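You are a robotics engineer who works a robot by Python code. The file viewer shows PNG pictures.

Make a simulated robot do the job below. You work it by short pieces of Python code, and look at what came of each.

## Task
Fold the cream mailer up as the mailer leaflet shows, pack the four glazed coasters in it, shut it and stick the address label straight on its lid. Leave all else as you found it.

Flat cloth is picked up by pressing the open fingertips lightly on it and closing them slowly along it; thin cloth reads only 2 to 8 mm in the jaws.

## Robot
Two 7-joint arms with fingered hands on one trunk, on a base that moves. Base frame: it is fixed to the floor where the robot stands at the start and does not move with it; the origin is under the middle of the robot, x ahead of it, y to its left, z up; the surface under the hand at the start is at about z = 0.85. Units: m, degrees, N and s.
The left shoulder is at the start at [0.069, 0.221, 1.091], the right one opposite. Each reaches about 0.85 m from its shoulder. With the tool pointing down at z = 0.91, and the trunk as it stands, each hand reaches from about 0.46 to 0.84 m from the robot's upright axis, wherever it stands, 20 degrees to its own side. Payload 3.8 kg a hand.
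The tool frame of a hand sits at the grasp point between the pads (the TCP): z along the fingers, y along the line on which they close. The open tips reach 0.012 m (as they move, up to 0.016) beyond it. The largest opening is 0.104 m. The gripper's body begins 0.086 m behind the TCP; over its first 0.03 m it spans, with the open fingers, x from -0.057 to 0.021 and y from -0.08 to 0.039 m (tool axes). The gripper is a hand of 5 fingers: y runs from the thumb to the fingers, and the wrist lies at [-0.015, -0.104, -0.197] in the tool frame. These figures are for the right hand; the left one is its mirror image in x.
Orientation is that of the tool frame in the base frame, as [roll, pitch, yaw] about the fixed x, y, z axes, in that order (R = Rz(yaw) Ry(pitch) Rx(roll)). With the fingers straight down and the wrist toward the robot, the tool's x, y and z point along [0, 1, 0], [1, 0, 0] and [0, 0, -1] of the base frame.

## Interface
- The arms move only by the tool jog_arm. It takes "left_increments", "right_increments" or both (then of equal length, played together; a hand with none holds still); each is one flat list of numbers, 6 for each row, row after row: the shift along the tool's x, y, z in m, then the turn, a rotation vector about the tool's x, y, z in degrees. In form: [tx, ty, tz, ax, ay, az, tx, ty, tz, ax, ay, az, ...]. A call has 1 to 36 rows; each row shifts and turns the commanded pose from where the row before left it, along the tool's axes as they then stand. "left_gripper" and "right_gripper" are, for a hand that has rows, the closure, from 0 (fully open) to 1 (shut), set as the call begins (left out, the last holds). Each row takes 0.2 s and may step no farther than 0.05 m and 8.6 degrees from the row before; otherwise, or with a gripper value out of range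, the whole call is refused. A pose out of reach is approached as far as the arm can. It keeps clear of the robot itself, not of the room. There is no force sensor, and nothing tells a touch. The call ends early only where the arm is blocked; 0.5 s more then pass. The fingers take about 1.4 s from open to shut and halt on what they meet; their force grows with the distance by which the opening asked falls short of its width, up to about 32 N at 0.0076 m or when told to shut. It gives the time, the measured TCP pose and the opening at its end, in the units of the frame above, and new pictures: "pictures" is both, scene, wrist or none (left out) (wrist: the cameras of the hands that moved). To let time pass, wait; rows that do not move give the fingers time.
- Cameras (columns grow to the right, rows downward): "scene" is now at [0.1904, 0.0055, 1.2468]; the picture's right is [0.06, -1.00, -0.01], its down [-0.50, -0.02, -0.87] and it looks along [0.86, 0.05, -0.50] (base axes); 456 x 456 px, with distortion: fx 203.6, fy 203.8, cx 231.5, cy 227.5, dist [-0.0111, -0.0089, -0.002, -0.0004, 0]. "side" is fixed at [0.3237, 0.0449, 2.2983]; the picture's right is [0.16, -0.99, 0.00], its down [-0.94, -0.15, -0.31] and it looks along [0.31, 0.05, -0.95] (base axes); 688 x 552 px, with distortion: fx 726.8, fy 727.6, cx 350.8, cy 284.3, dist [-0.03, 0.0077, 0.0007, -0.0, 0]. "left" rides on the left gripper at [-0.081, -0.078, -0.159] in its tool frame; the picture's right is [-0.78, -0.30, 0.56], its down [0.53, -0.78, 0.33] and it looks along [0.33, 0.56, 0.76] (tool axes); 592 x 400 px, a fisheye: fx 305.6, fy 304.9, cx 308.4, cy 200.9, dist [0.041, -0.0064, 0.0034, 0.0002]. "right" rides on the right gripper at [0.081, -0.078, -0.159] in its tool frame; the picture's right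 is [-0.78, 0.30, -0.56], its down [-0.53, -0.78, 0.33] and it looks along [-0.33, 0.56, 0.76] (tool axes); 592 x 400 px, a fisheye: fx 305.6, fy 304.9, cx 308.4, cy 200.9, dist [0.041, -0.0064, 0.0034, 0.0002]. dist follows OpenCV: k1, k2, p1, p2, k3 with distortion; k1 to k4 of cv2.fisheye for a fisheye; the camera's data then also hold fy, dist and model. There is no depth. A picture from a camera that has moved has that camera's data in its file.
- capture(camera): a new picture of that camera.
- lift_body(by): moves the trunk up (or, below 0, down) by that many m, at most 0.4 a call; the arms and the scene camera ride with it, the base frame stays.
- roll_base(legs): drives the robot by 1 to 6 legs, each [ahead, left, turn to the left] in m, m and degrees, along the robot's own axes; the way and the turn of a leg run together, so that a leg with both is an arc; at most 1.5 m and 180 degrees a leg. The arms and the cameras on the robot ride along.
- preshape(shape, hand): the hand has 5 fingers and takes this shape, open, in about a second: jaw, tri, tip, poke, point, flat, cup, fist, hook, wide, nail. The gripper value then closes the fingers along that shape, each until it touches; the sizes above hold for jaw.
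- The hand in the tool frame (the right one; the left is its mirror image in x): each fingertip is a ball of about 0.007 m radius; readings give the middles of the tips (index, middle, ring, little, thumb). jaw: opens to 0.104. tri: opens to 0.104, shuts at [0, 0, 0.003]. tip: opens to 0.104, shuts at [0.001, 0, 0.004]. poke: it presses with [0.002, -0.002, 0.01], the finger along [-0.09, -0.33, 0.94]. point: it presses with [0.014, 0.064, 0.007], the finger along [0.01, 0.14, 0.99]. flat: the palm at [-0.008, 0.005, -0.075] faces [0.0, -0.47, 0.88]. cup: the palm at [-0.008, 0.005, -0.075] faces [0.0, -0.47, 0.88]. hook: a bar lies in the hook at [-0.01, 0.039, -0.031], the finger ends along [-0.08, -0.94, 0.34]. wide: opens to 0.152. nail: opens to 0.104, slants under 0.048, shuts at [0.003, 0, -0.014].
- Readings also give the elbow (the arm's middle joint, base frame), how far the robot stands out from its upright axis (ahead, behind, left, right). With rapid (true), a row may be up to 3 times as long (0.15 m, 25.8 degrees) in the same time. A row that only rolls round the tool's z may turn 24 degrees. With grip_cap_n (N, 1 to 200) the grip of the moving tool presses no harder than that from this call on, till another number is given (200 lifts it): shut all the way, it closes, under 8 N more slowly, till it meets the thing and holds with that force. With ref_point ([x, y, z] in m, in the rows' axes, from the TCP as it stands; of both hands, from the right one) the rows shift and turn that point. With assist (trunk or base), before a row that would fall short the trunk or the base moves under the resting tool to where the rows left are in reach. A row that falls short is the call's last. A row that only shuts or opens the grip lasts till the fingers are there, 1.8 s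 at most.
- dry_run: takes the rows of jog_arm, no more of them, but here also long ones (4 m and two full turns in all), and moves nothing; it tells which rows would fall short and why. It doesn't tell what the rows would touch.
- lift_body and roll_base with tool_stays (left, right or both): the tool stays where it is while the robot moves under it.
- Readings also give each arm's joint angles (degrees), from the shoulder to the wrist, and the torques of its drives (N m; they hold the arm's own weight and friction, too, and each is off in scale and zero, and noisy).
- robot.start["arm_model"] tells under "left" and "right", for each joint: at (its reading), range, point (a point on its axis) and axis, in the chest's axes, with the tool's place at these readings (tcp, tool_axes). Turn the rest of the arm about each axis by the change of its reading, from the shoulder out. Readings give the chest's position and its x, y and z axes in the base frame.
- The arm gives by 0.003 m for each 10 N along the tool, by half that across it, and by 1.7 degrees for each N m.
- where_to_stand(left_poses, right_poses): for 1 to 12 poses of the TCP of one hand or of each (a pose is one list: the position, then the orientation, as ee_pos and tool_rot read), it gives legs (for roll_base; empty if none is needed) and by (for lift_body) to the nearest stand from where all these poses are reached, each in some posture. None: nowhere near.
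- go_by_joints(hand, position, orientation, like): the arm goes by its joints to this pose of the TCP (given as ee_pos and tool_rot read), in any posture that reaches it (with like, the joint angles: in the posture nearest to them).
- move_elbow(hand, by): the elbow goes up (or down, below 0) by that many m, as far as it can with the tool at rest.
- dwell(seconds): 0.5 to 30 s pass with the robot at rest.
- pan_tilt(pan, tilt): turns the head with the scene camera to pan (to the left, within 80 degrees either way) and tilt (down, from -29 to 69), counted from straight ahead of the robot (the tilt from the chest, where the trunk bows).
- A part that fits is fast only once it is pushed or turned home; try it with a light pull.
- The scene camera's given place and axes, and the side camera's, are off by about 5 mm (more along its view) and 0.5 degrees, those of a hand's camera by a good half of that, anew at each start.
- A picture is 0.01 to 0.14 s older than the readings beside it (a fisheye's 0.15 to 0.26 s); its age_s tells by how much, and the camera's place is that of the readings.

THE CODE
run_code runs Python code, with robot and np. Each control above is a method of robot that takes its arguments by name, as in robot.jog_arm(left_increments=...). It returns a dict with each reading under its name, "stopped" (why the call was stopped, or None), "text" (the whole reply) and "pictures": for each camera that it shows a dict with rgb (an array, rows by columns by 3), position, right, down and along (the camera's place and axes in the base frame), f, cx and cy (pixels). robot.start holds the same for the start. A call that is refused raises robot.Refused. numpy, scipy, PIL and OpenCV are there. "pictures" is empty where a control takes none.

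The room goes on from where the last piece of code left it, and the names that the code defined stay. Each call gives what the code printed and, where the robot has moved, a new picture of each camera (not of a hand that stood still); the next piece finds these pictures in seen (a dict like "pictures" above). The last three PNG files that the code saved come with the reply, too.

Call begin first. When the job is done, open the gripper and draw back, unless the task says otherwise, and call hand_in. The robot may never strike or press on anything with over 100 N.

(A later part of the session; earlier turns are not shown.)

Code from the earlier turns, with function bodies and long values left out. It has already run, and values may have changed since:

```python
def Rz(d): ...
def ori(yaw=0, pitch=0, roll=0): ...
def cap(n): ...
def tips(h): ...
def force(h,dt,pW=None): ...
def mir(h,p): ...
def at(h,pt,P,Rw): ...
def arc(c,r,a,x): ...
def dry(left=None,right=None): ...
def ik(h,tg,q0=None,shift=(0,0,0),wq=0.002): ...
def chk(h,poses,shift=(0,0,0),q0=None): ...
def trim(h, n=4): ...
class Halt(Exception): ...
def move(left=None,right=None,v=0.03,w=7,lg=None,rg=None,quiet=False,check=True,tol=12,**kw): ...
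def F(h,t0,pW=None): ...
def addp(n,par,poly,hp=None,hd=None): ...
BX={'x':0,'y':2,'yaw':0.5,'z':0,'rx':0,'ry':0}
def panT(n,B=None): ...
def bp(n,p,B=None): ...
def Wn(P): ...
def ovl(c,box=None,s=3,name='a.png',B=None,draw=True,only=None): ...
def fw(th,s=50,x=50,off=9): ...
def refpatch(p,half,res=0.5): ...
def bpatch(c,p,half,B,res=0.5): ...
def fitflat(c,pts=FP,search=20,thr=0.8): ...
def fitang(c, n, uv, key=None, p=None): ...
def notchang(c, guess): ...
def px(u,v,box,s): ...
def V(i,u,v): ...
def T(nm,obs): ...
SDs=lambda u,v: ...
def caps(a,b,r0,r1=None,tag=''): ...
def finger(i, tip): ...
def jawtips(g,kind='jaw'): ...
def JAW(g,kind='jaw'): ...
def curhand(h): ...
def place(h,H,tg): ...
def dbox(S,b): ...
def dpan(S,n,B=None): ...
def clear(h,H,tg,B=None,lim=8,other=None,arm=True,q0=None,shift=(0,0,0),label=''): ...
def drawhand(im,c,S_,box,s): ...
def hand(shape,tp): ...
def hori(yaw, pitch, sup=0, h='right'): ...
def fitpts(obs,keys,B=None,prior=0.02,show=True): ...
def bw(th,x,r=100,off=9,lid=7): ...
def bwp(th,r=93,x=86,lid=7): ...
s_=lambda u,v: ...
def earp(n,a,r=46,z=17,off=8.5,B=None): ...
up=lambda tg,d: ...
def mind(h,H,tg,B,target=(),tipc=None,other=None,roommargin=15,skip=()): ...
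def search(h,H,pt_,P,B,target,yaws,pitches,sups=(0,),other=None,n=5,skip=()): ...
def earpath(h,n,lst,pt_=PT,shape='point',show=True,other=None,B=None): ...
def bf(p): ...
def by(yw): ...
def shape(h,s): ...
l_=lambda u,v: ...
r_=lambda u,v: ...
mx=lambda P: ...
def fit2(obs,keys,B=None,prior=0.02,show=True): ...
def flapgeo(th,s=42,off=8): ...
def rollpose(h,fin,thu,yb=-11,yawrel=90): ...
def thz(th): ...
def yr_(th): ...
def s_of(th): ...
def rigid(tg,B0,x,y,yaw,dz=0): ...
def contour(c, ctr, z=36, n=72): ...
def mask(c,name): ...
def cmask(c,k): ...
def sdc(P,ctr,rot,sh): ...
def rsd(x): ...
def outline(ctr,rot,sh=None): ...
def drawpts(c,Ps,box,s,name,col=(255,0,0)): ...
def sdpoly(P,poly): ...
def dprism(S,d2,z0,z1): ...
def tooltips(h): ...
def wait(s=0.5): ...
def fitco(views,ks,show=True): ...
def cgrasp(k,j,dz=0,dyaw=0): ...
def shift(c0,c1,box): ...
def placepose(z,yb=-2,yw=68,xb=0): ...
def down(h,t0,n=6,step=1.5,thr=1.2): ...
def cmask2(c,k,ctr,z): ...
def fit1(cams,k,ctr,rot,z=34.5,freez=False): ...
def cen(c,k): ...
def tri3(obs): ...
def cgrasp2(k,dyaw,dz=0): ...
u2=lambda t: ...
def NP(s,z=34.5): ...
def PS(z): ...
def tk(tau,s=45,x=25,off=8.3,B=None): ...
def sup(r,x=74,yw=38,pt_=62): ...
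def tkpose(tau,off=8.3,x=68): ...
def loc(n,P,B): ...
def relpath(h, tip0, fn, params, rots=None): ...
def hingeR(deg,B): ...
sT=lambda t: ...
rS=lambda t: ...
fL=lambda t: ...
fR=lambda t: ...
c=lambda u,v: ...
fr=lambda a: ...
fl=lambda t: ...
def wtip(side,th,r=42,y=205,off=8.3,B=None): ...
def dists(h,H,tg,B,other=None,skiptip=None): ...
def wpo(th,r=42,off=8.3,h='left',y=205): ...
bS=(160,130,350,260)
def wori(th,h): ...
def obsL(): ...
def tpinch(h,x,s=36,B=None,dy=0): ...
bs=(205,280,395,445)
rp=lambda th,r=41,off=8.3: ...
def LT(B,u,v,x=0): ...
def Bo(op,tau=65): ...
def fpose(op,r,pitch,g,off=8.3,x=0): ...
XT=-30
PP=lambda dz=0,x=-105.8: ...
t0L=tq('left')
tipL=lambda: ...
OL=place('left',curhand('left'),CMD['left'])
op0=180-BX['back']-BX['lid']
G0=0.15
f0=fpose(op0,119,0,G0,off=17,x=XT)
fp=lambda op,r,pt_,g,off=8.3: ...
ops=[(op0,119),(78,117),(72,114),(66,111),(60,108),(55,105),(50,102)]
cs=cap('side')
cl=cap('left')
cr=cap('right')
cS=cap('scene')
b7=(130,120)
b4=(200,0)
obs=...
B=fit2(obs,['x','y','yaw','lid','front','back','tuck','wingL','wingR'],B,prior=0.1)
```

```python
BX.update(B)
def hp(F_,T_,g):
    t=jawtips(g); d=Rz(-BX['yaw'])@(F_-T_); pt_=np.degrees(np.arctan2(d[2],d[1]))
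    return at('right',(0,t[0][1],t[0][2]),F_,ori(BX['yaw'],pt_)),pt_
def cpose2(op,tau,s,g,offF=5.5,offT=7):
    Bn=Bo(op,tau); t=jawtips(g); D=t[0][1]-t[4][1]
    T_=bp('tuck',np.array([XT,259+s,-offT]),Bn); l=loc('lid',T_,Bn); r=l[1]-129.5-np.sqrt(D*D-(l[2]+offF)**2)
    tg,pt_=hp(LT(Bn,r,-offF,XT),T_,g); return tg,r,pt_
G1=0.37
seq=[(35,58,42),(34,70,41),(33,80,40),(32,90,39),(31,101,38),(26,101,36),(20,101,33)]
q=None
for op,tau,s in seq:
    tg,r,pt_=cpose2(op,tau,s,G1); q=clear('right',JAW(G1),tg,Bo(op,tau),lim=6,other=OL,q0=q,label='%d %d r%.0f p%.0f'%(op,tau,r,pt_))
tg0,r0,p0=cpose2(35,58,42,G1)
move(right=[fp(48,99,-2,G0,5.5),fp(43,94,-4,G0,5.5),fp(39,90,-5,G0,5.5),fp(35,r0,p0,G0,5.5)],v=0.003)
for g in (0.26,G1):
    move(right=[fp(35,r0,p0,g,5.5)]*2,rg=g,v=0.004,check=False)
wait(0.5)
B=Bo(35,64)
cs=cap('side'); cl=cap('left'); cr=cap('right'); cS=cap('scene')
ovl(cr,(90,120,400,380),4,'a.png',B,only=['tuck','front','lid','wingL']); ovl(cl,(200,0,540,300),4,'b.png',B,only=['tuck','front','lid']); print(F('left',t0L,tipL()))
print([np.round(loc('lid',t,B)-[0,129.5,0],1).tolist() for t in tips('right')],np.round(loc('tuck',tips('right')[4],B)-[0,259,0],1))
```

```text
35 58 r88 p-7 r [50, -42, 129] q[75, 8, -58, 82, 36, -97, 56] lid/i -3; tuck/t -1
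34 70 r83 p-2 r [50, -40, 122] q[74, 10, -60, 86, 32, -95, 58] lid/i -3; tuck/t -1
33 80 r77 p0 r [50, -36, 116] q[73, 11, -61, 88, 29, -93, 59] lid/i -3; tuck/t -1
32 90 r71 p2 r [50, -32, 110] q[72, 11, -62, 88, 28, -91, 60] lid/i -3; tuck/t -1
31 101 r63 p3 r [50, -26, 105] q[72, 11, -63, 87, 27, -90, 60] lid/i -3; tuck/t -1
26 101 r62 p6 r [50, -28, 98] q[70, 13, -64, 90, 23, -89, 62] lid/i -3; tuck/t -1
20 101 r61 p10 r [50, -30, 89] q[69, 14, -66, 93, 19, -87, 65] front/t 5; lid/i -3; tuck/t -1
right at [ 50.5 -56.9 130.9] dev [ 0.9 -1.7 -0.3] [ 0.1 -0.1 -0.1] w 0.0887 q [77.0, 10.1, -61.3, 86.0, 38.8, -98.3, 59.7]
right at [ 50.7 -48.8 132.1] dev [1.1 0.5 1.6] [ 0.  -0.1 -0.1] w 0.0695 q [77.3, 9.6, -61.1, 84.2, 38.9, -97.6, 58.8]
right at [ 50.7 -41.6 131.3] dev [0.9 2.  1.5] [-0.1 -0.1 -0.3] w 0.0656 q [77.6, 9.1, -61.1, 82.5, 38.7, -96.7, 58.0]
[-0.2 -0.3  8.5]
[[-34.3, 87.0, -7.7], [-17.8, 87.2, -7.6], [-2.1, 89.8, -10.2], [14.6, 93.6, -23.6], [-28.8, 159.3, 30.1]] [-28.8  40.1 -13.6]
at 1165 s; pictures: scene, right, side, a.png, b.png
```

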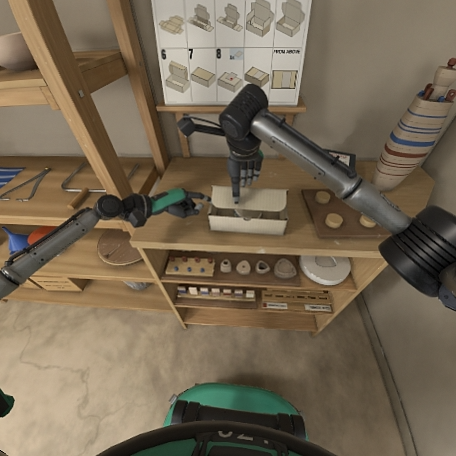

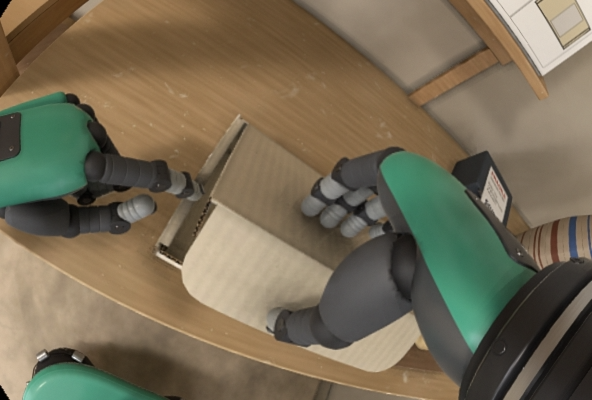

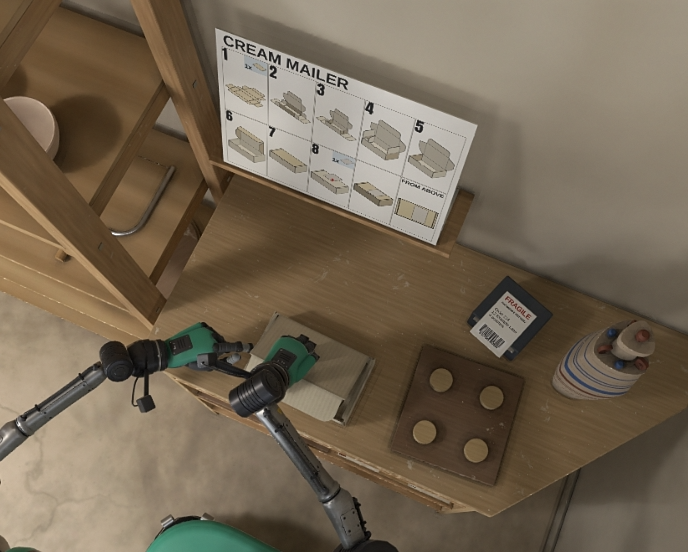

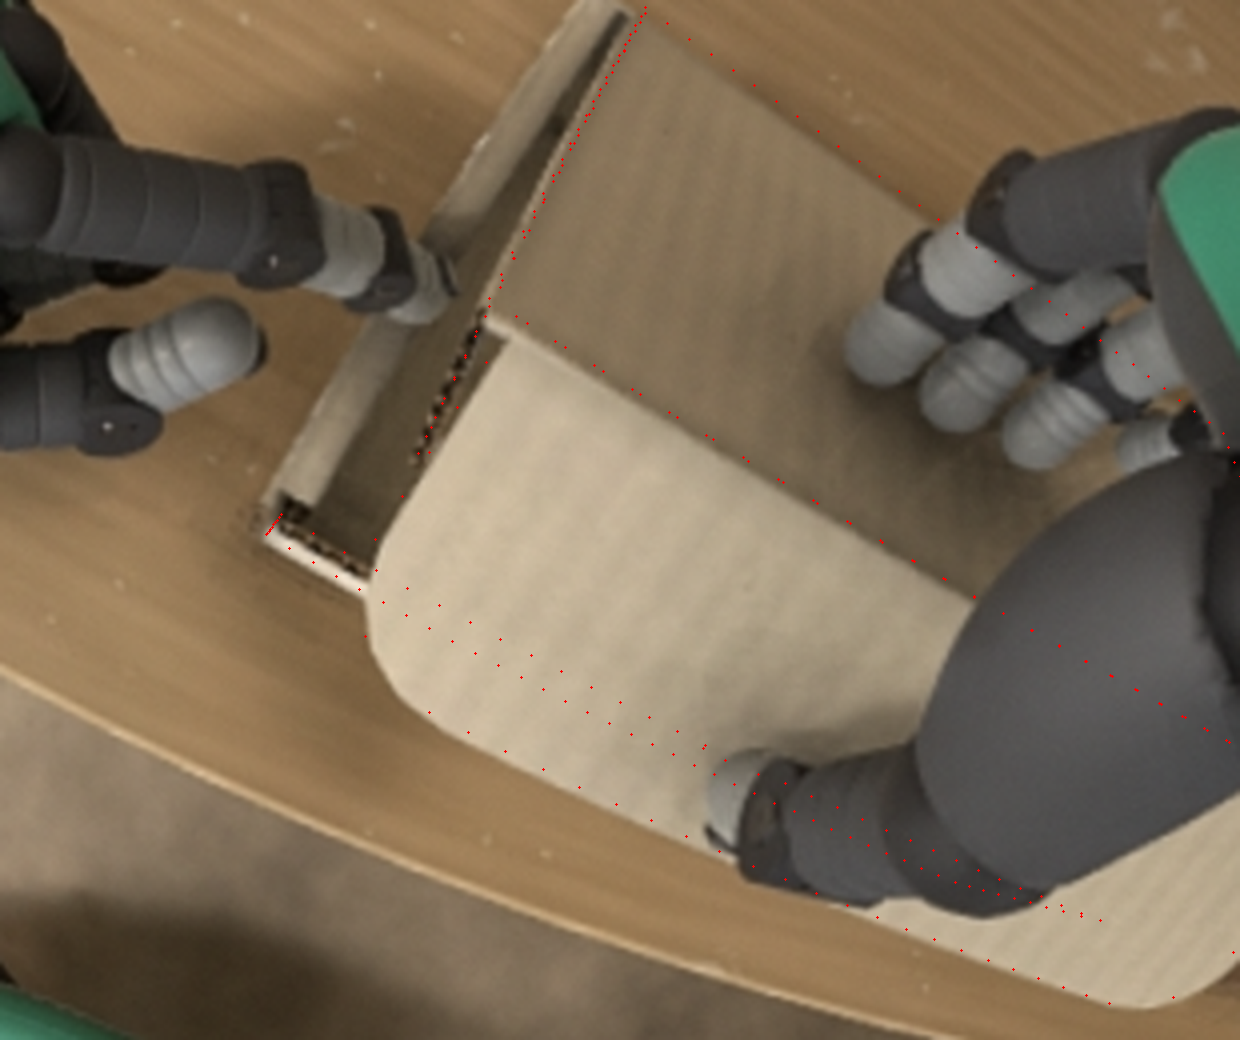

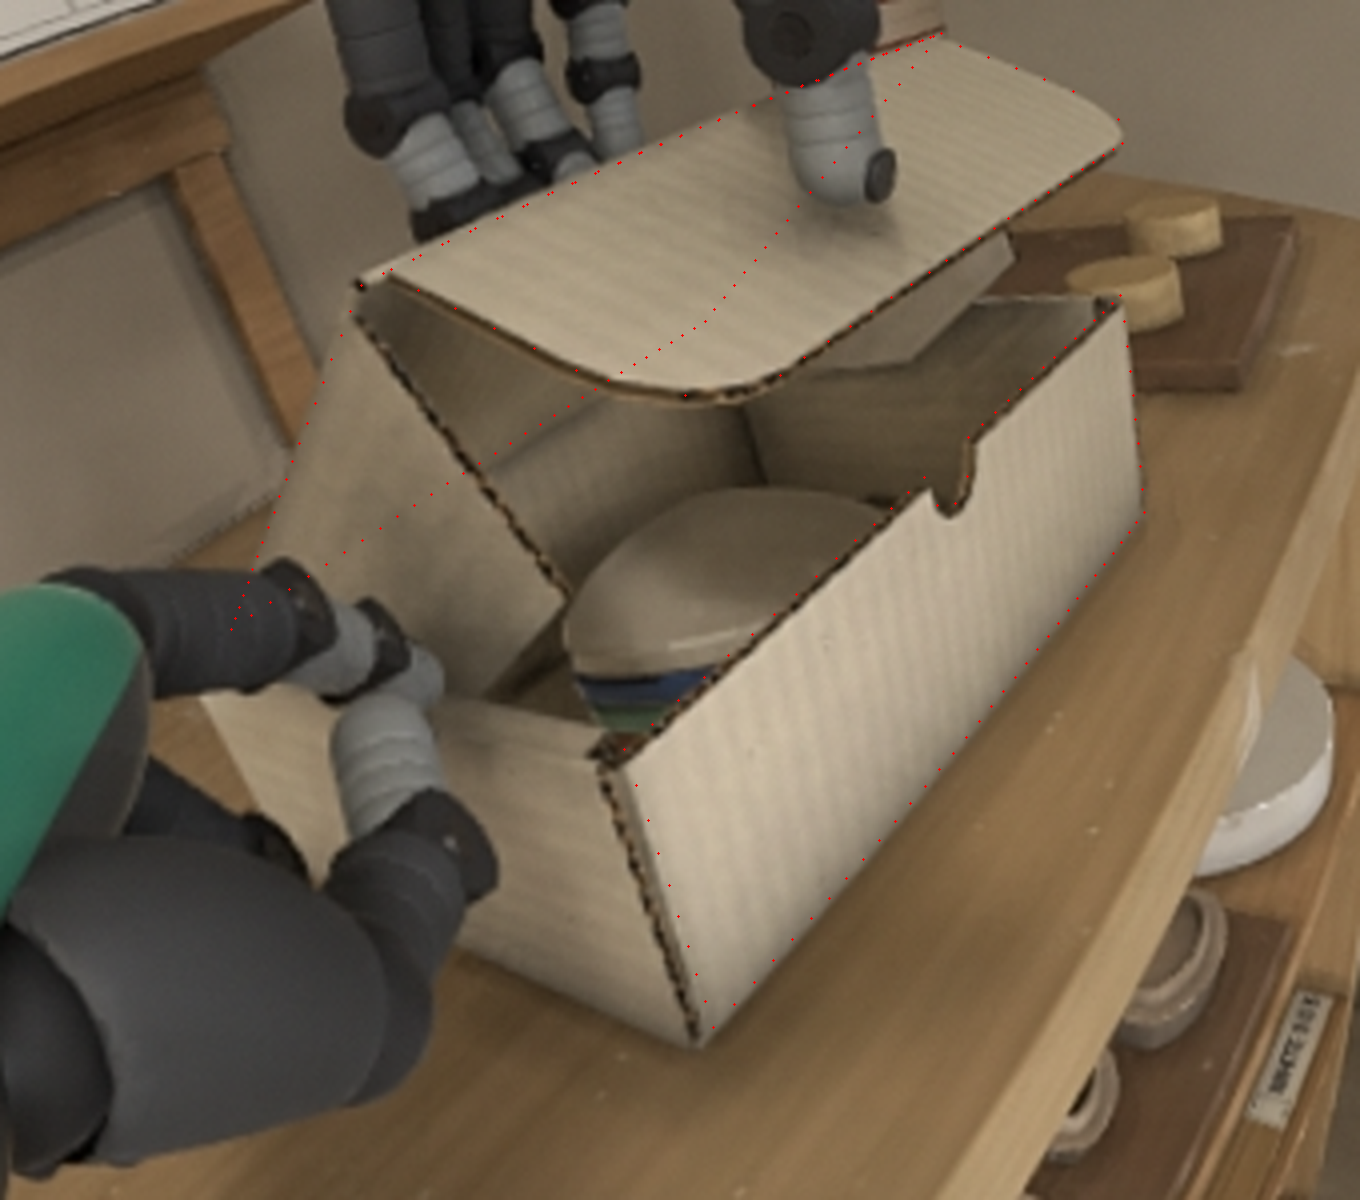

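```python
move(right=[cpose2(op,tau,s,G1)[0] for op,tau,s in [(34,70,41),(33,80,40),(32,90,39),(31,98,38)]],v=0.003); wait(0.5)
B=Bo(31,98)
cs=cap('side'); cl=cap('left'); cr=cap('right'); cS=cap('scene')
ovl(cr,(90,120,400,380),4,'a.png',B,only=['tuck','front','lid','wingL']); ovl(cl,(200,0,540,300),4,'b.png',B,only=['tuck','front','lid']); ovl(cs,bs,6,'c.png',B,only=['back','front','lid']); print(F('left',t0L,tipL()))
print([np.round(loc('lid',t,B)-[0,129.5,0],1).tolist() for t in tips('right')],np.round(loc('tuck',tips('right')[4],B)-[0,259,0],1))
```

```text
right at [ 51.3 -26.6 107.6] dev [1.3 1.  1.7] [-0.5  0.   0.1] w 0.0654 q [74.4, 11.8, -64.9, 86.9, 30.0, -89.8, 61.5]
[0.1 0.8 7.4]
[[-34.4, 63.9, -7.2], [-17.7, 64.6, -7.0], [-2.2, 66.6, -9.5], [14.5, 71.5, -22.6], [-28.8, 132.7, 37.2]] [-28.8  36.4  -8.4]
at 1168 s; pictures: scene, right, side, a.png, b.png, c.png
```

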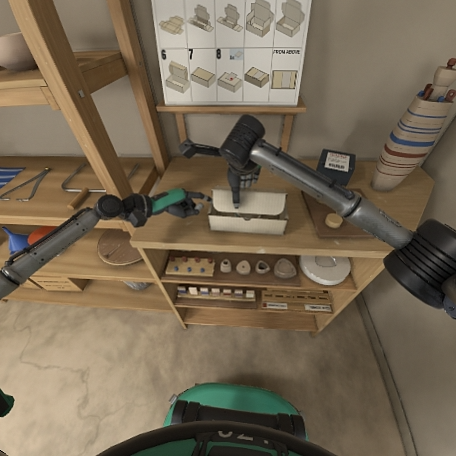

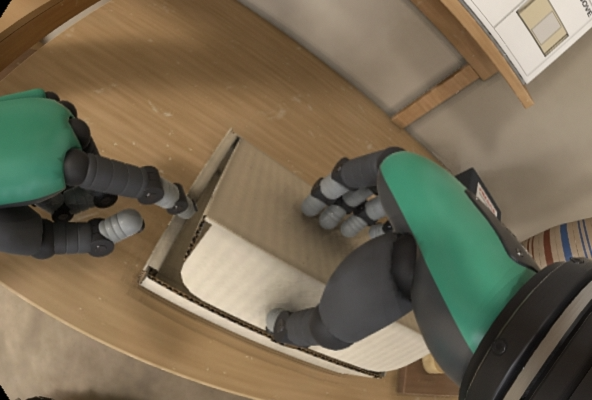

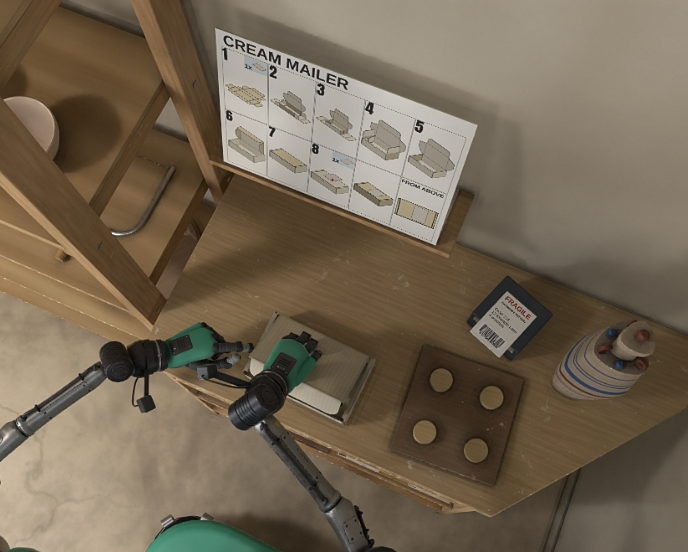

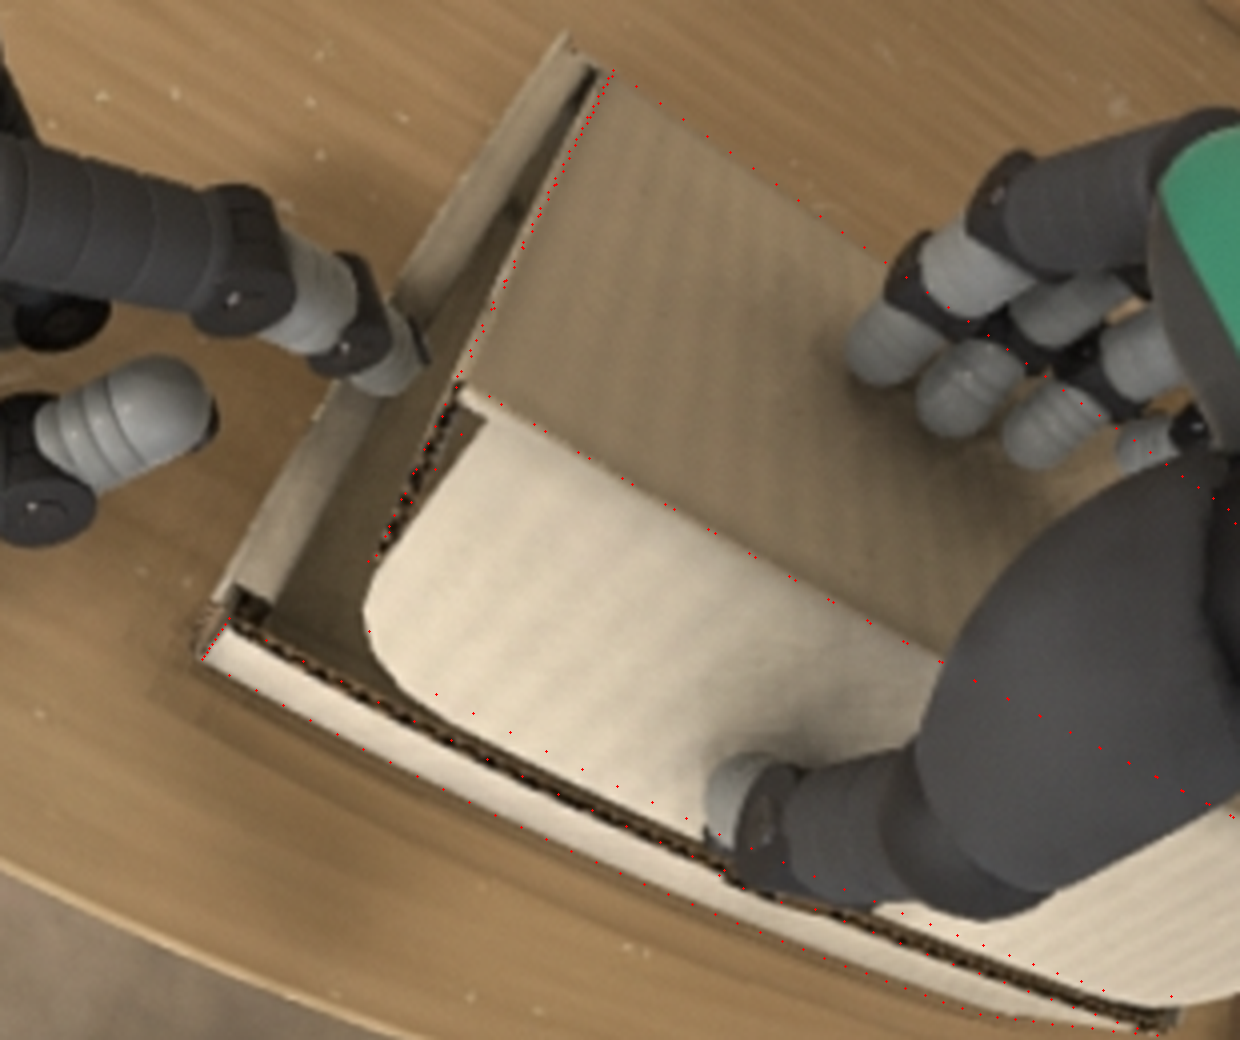

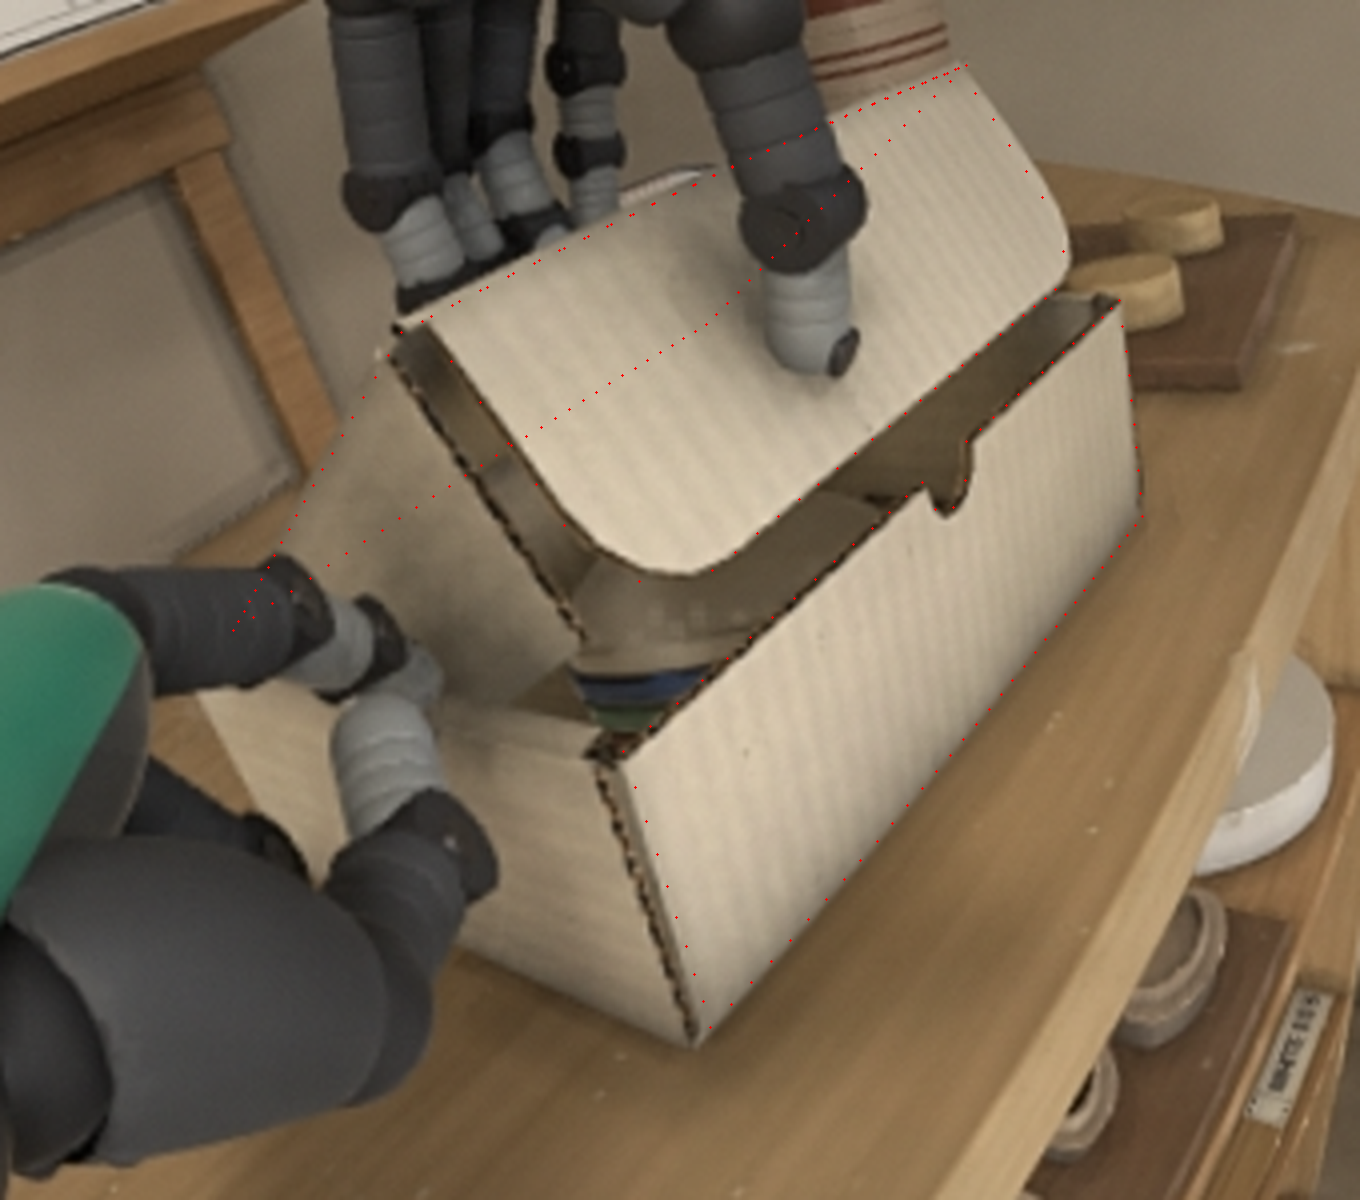

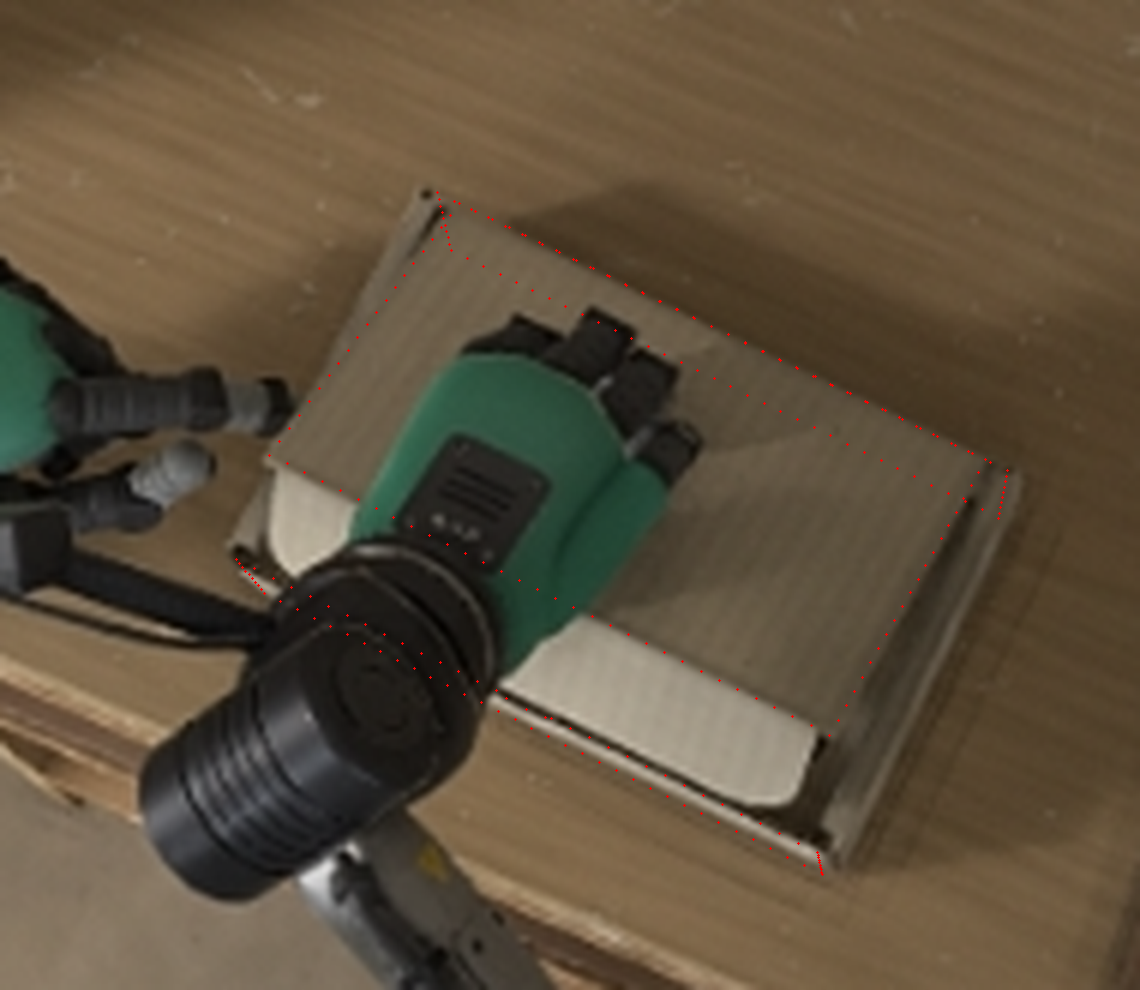

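```python
move(right=[cpose2(op,tau,s,G1)[0] for op,tau,s in [(30,102,38),(27.5,102.5,37)]],v=0.002); wait(0.5)
B=Bo(27.5,101)
cs=cap('side'); cl=cap('left'); cr=cap('right'); cS=cap('scene')
ovl(cr,(110,220,410,400),5,'a.png',B,draw=False); ovl(cl,(260,40,520,240),5,'b.png',B,draw=False); ovl(cs,(275,370,365,440),12,'c.png',B,draw=False); print(F('left',t0L,tipL()))
```

```text
right at [ 50.5 -26.8 101.1] dev [ 0.4 -0.   1.9] [-0.3 -0.2 -0.2] w 0.0675 q [73.2, 12.7, -66.3, 89.0, 26.7, -88.7, 63.4]
[0.1 0.7 8. ]
at 1170 s; pictures: scene, right, side, a.png, b.png, c.png
```

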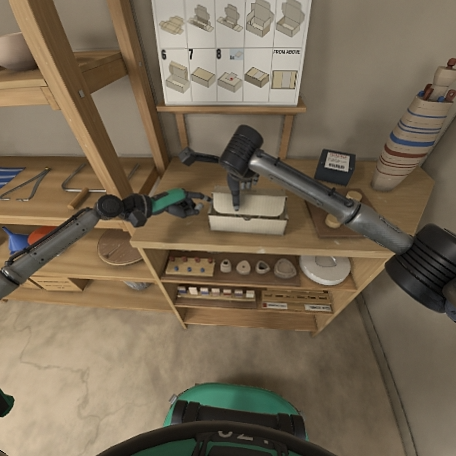

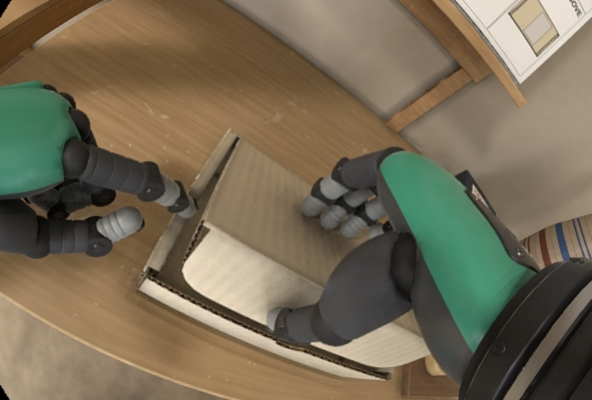

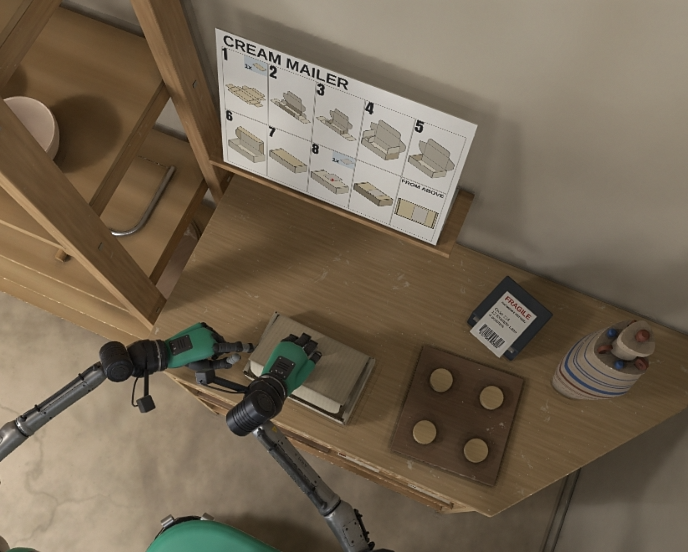

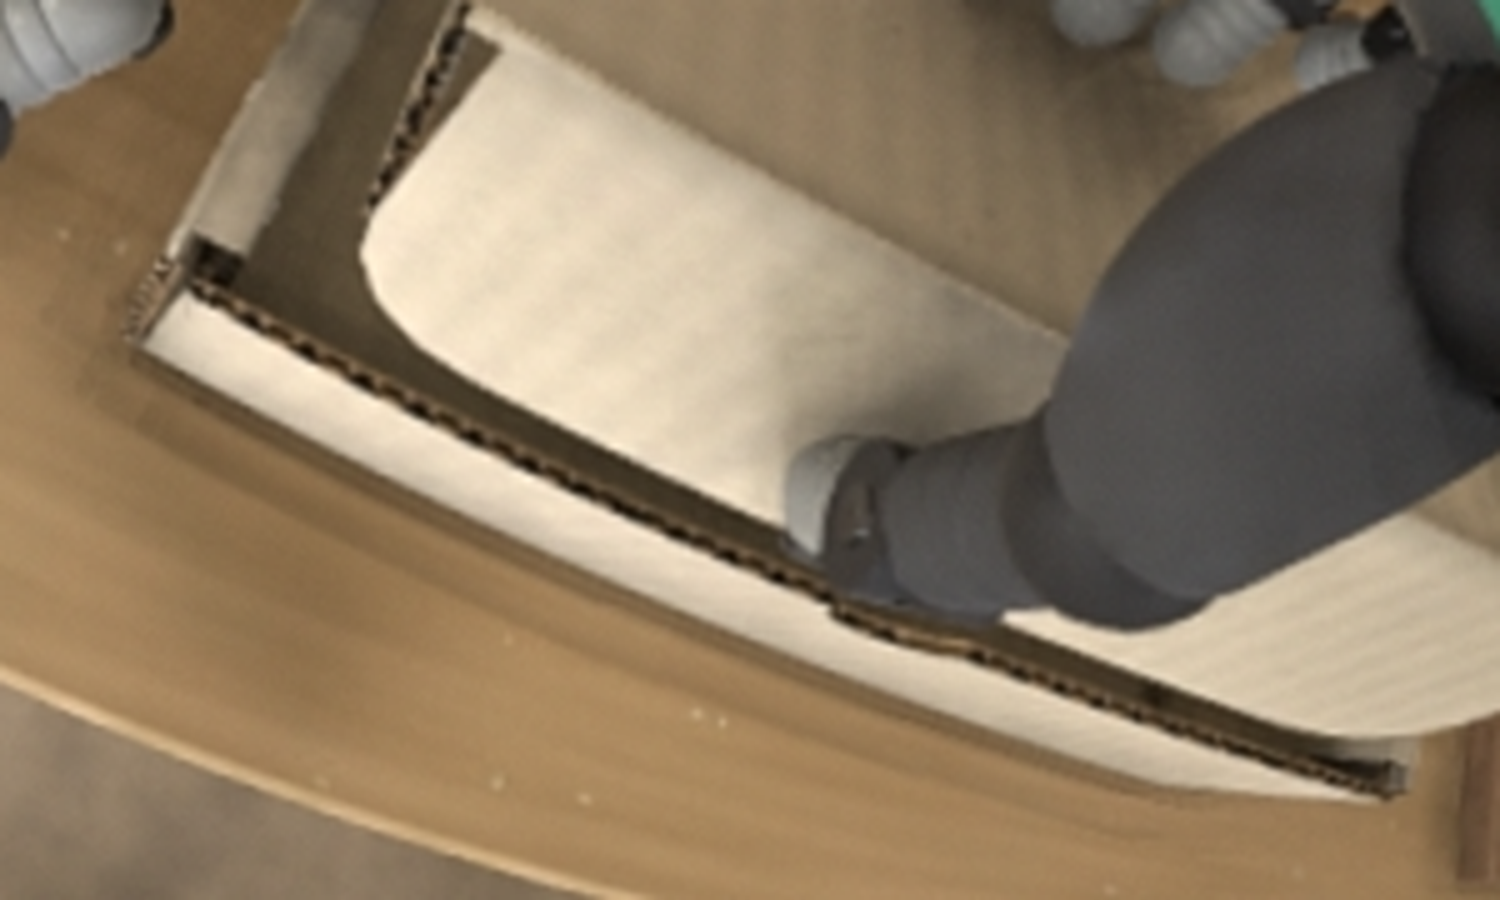

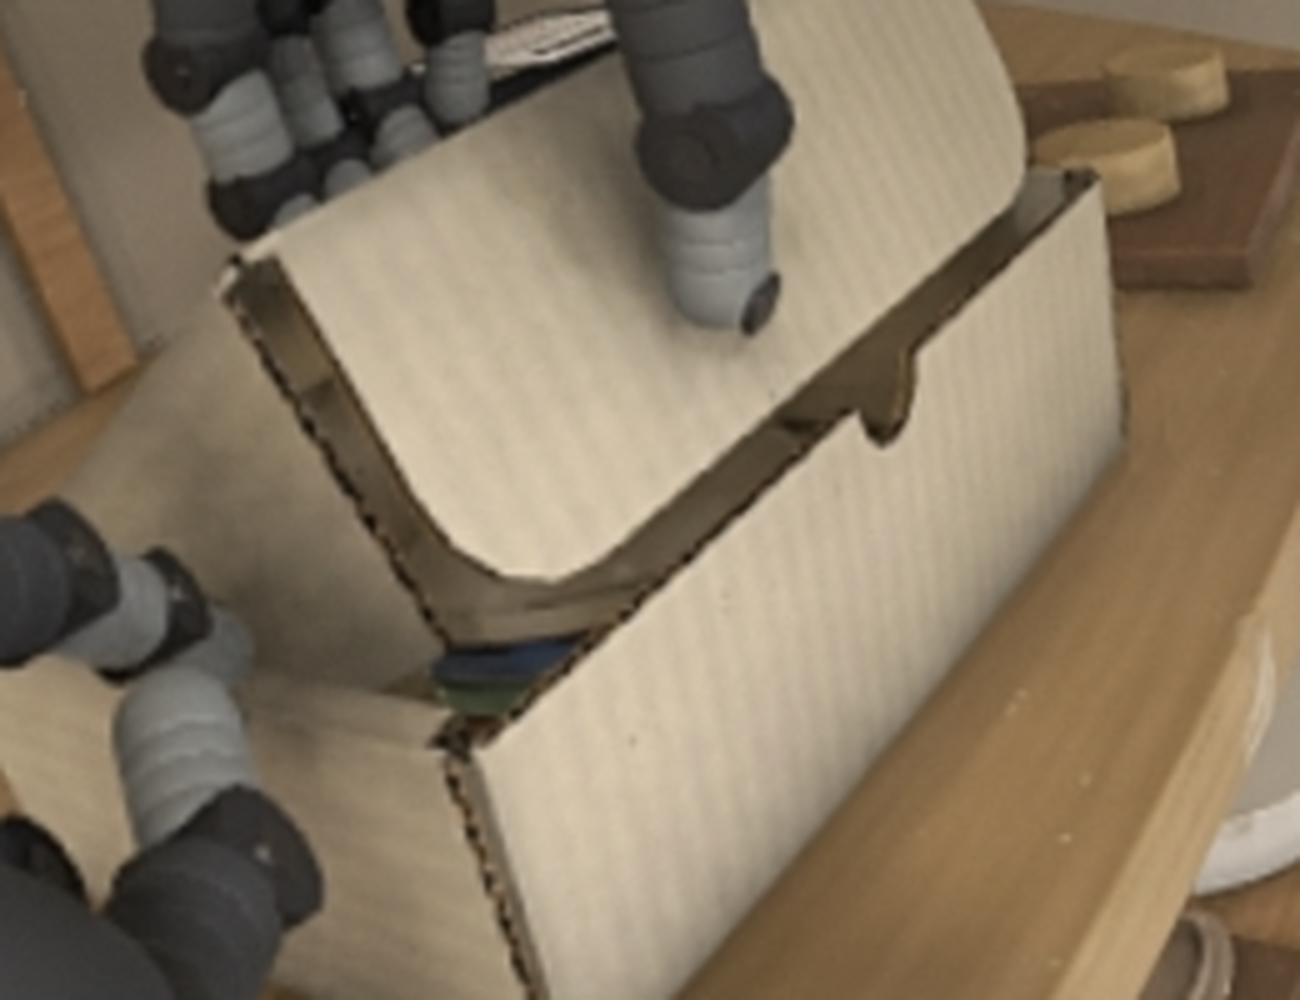

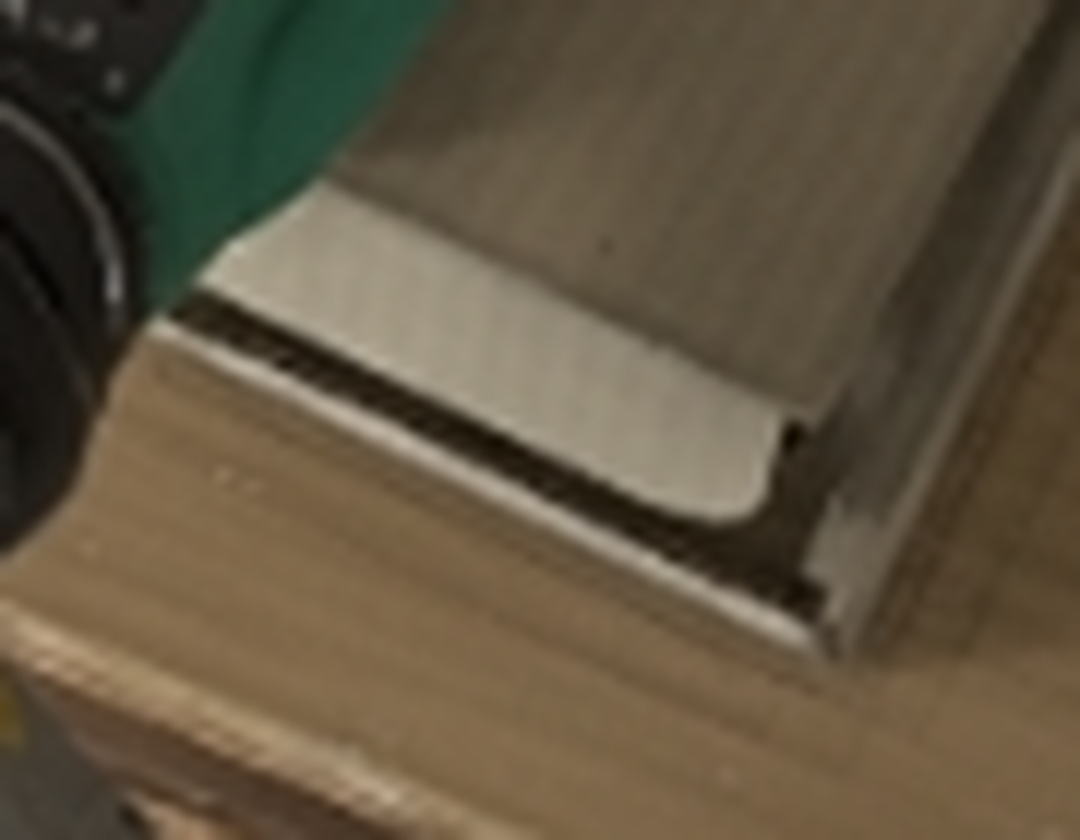

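```python
move(right=[cpose2(op,tau,s,G1)[0] for op,tau,s in [(24,102,35),(21,100.5,33),(19,99,31)]],v=0.002); wait(0.5)
B=Bo(19.5,98)
cs=cap('side'); cl=cap('left'); cr=cap('right'); cS=cap('scene')
ovl(cr,(110,120,410,400),4,'a.png',B,only=['lid','front']); ovl(cl,(260,40,520,240),5,'b.png',B,only=['lid','front']); print(F('left',t0L,tipL()))
```

```text
right at [ 50.2 -32.2  95.1] dev [ 0.2 -1.4  6.5] [ 0.6 -0.2 -0.2] w 0.064 q [72.4, 14.7, -69.3, 92.7, 22.6, -87.0, 67.1]
[-0.1  0.4  8.1]
at 1173 s; pictures: scene, right, side, a.png, b.png
```

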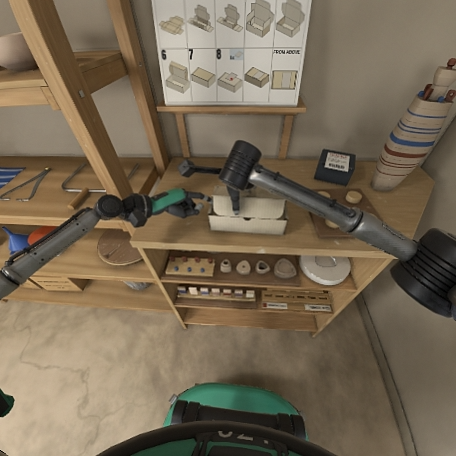

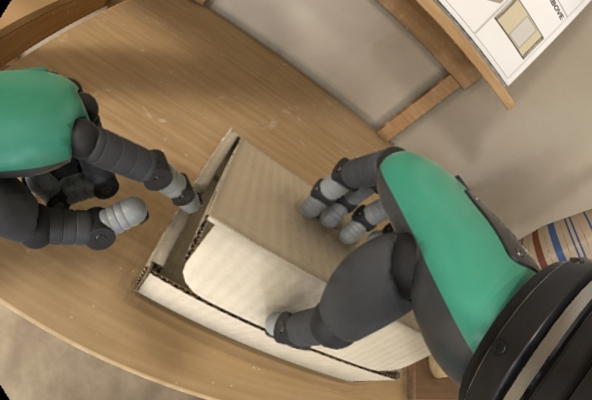

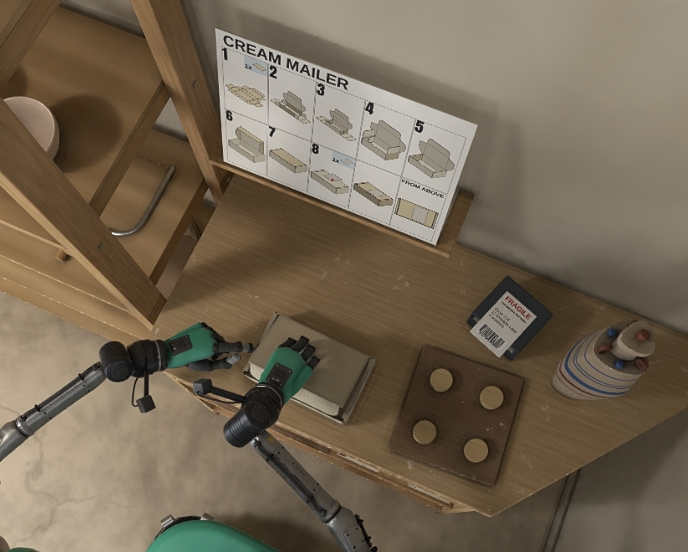

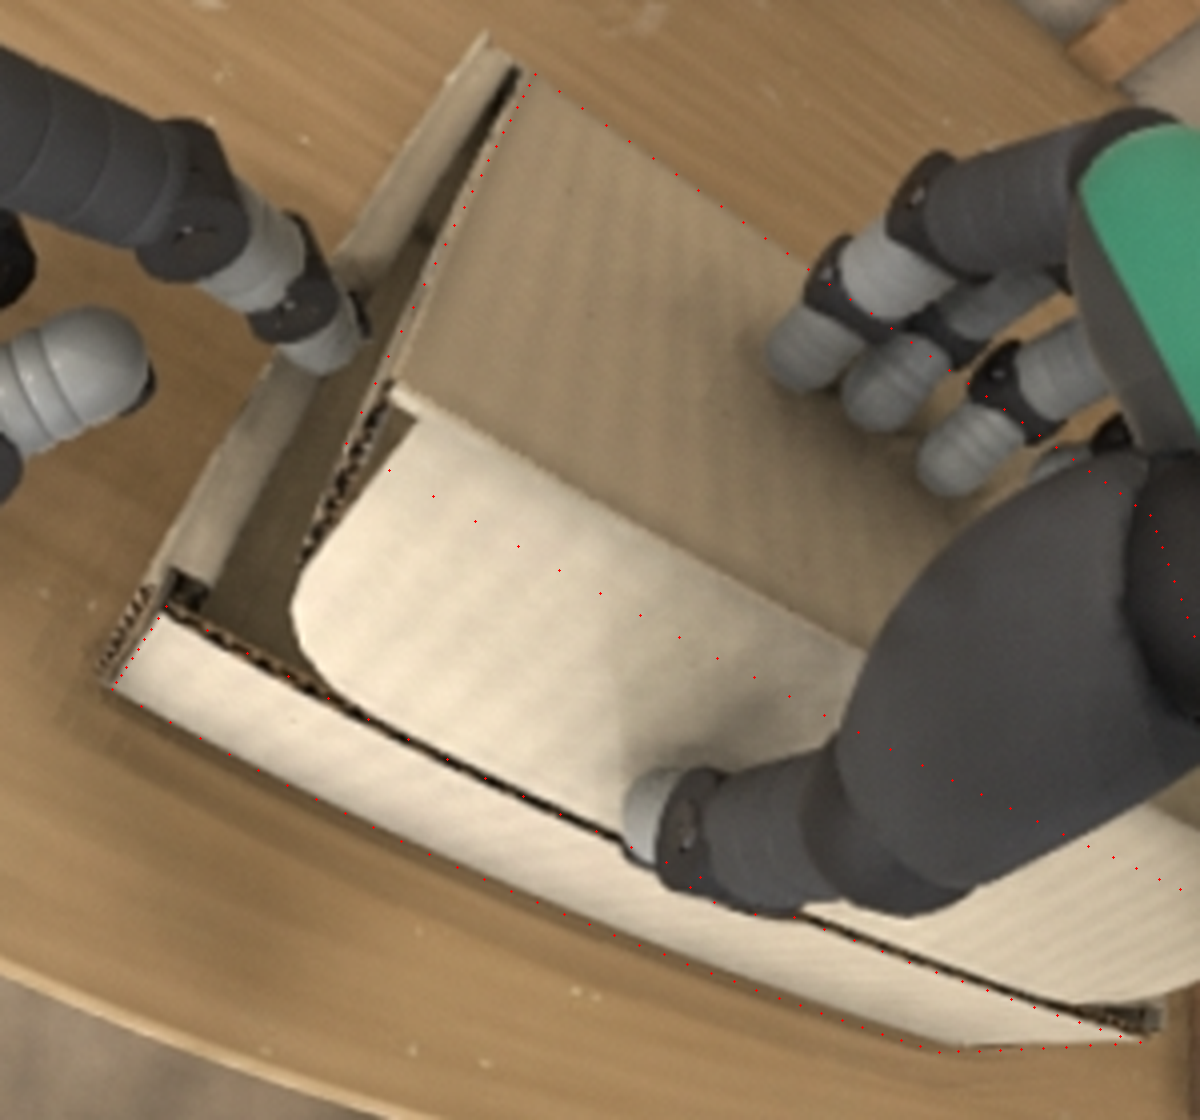

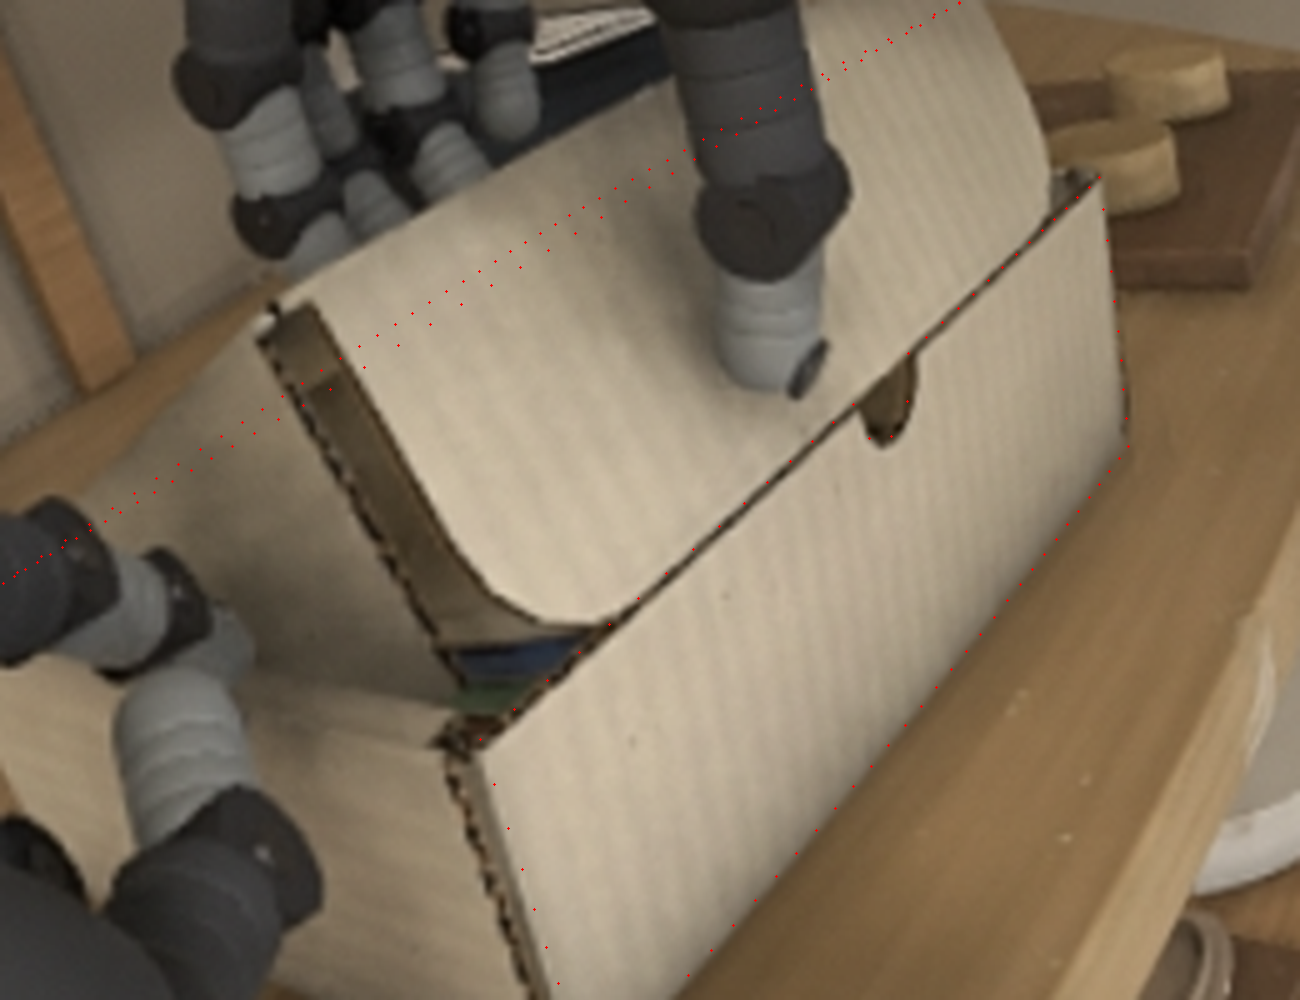

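```python
move(right=[cpose2(op,tau,s,G1)[0] for op,tau,s in [(24,100,34),(28,101,37)]],v=0.004); wait(0.5)
B=Bo(28.5,99)
cs=cap('side'); cl=cap('left'); cr=cap('right'); cS=cap('scene')
ovl(cr,(110,120,410,400),4,'a.png',B,only=['lid','front','tuck']); ovl(cl,(260,40,520,240),5,'b.png',B,only=['lid','front','tuck']); print(F('left',t0L,tipL())); print(tooltips('right'))
```

```text
right at [ 49.8 -29.2 100.4] dev [-0.3 -1.8 -0.1] [ 0.1 -0.2 -0.1] w 0.0651 q [73.8, 13.0, -67.0, 89.2, 27.5, -88.5, 63.9]
[-0.   0.4  8.1]
[[  6.2  37.3   4.6]
 [-11.1  38.2   4.1]
 [-26.1  35.3  -0.5]
 [-43.6  35.3 -13.4]
 [  0.5 -42.2   2.9]]
at 1174 s; pictures: scene, right, side, a.png, b.png
```

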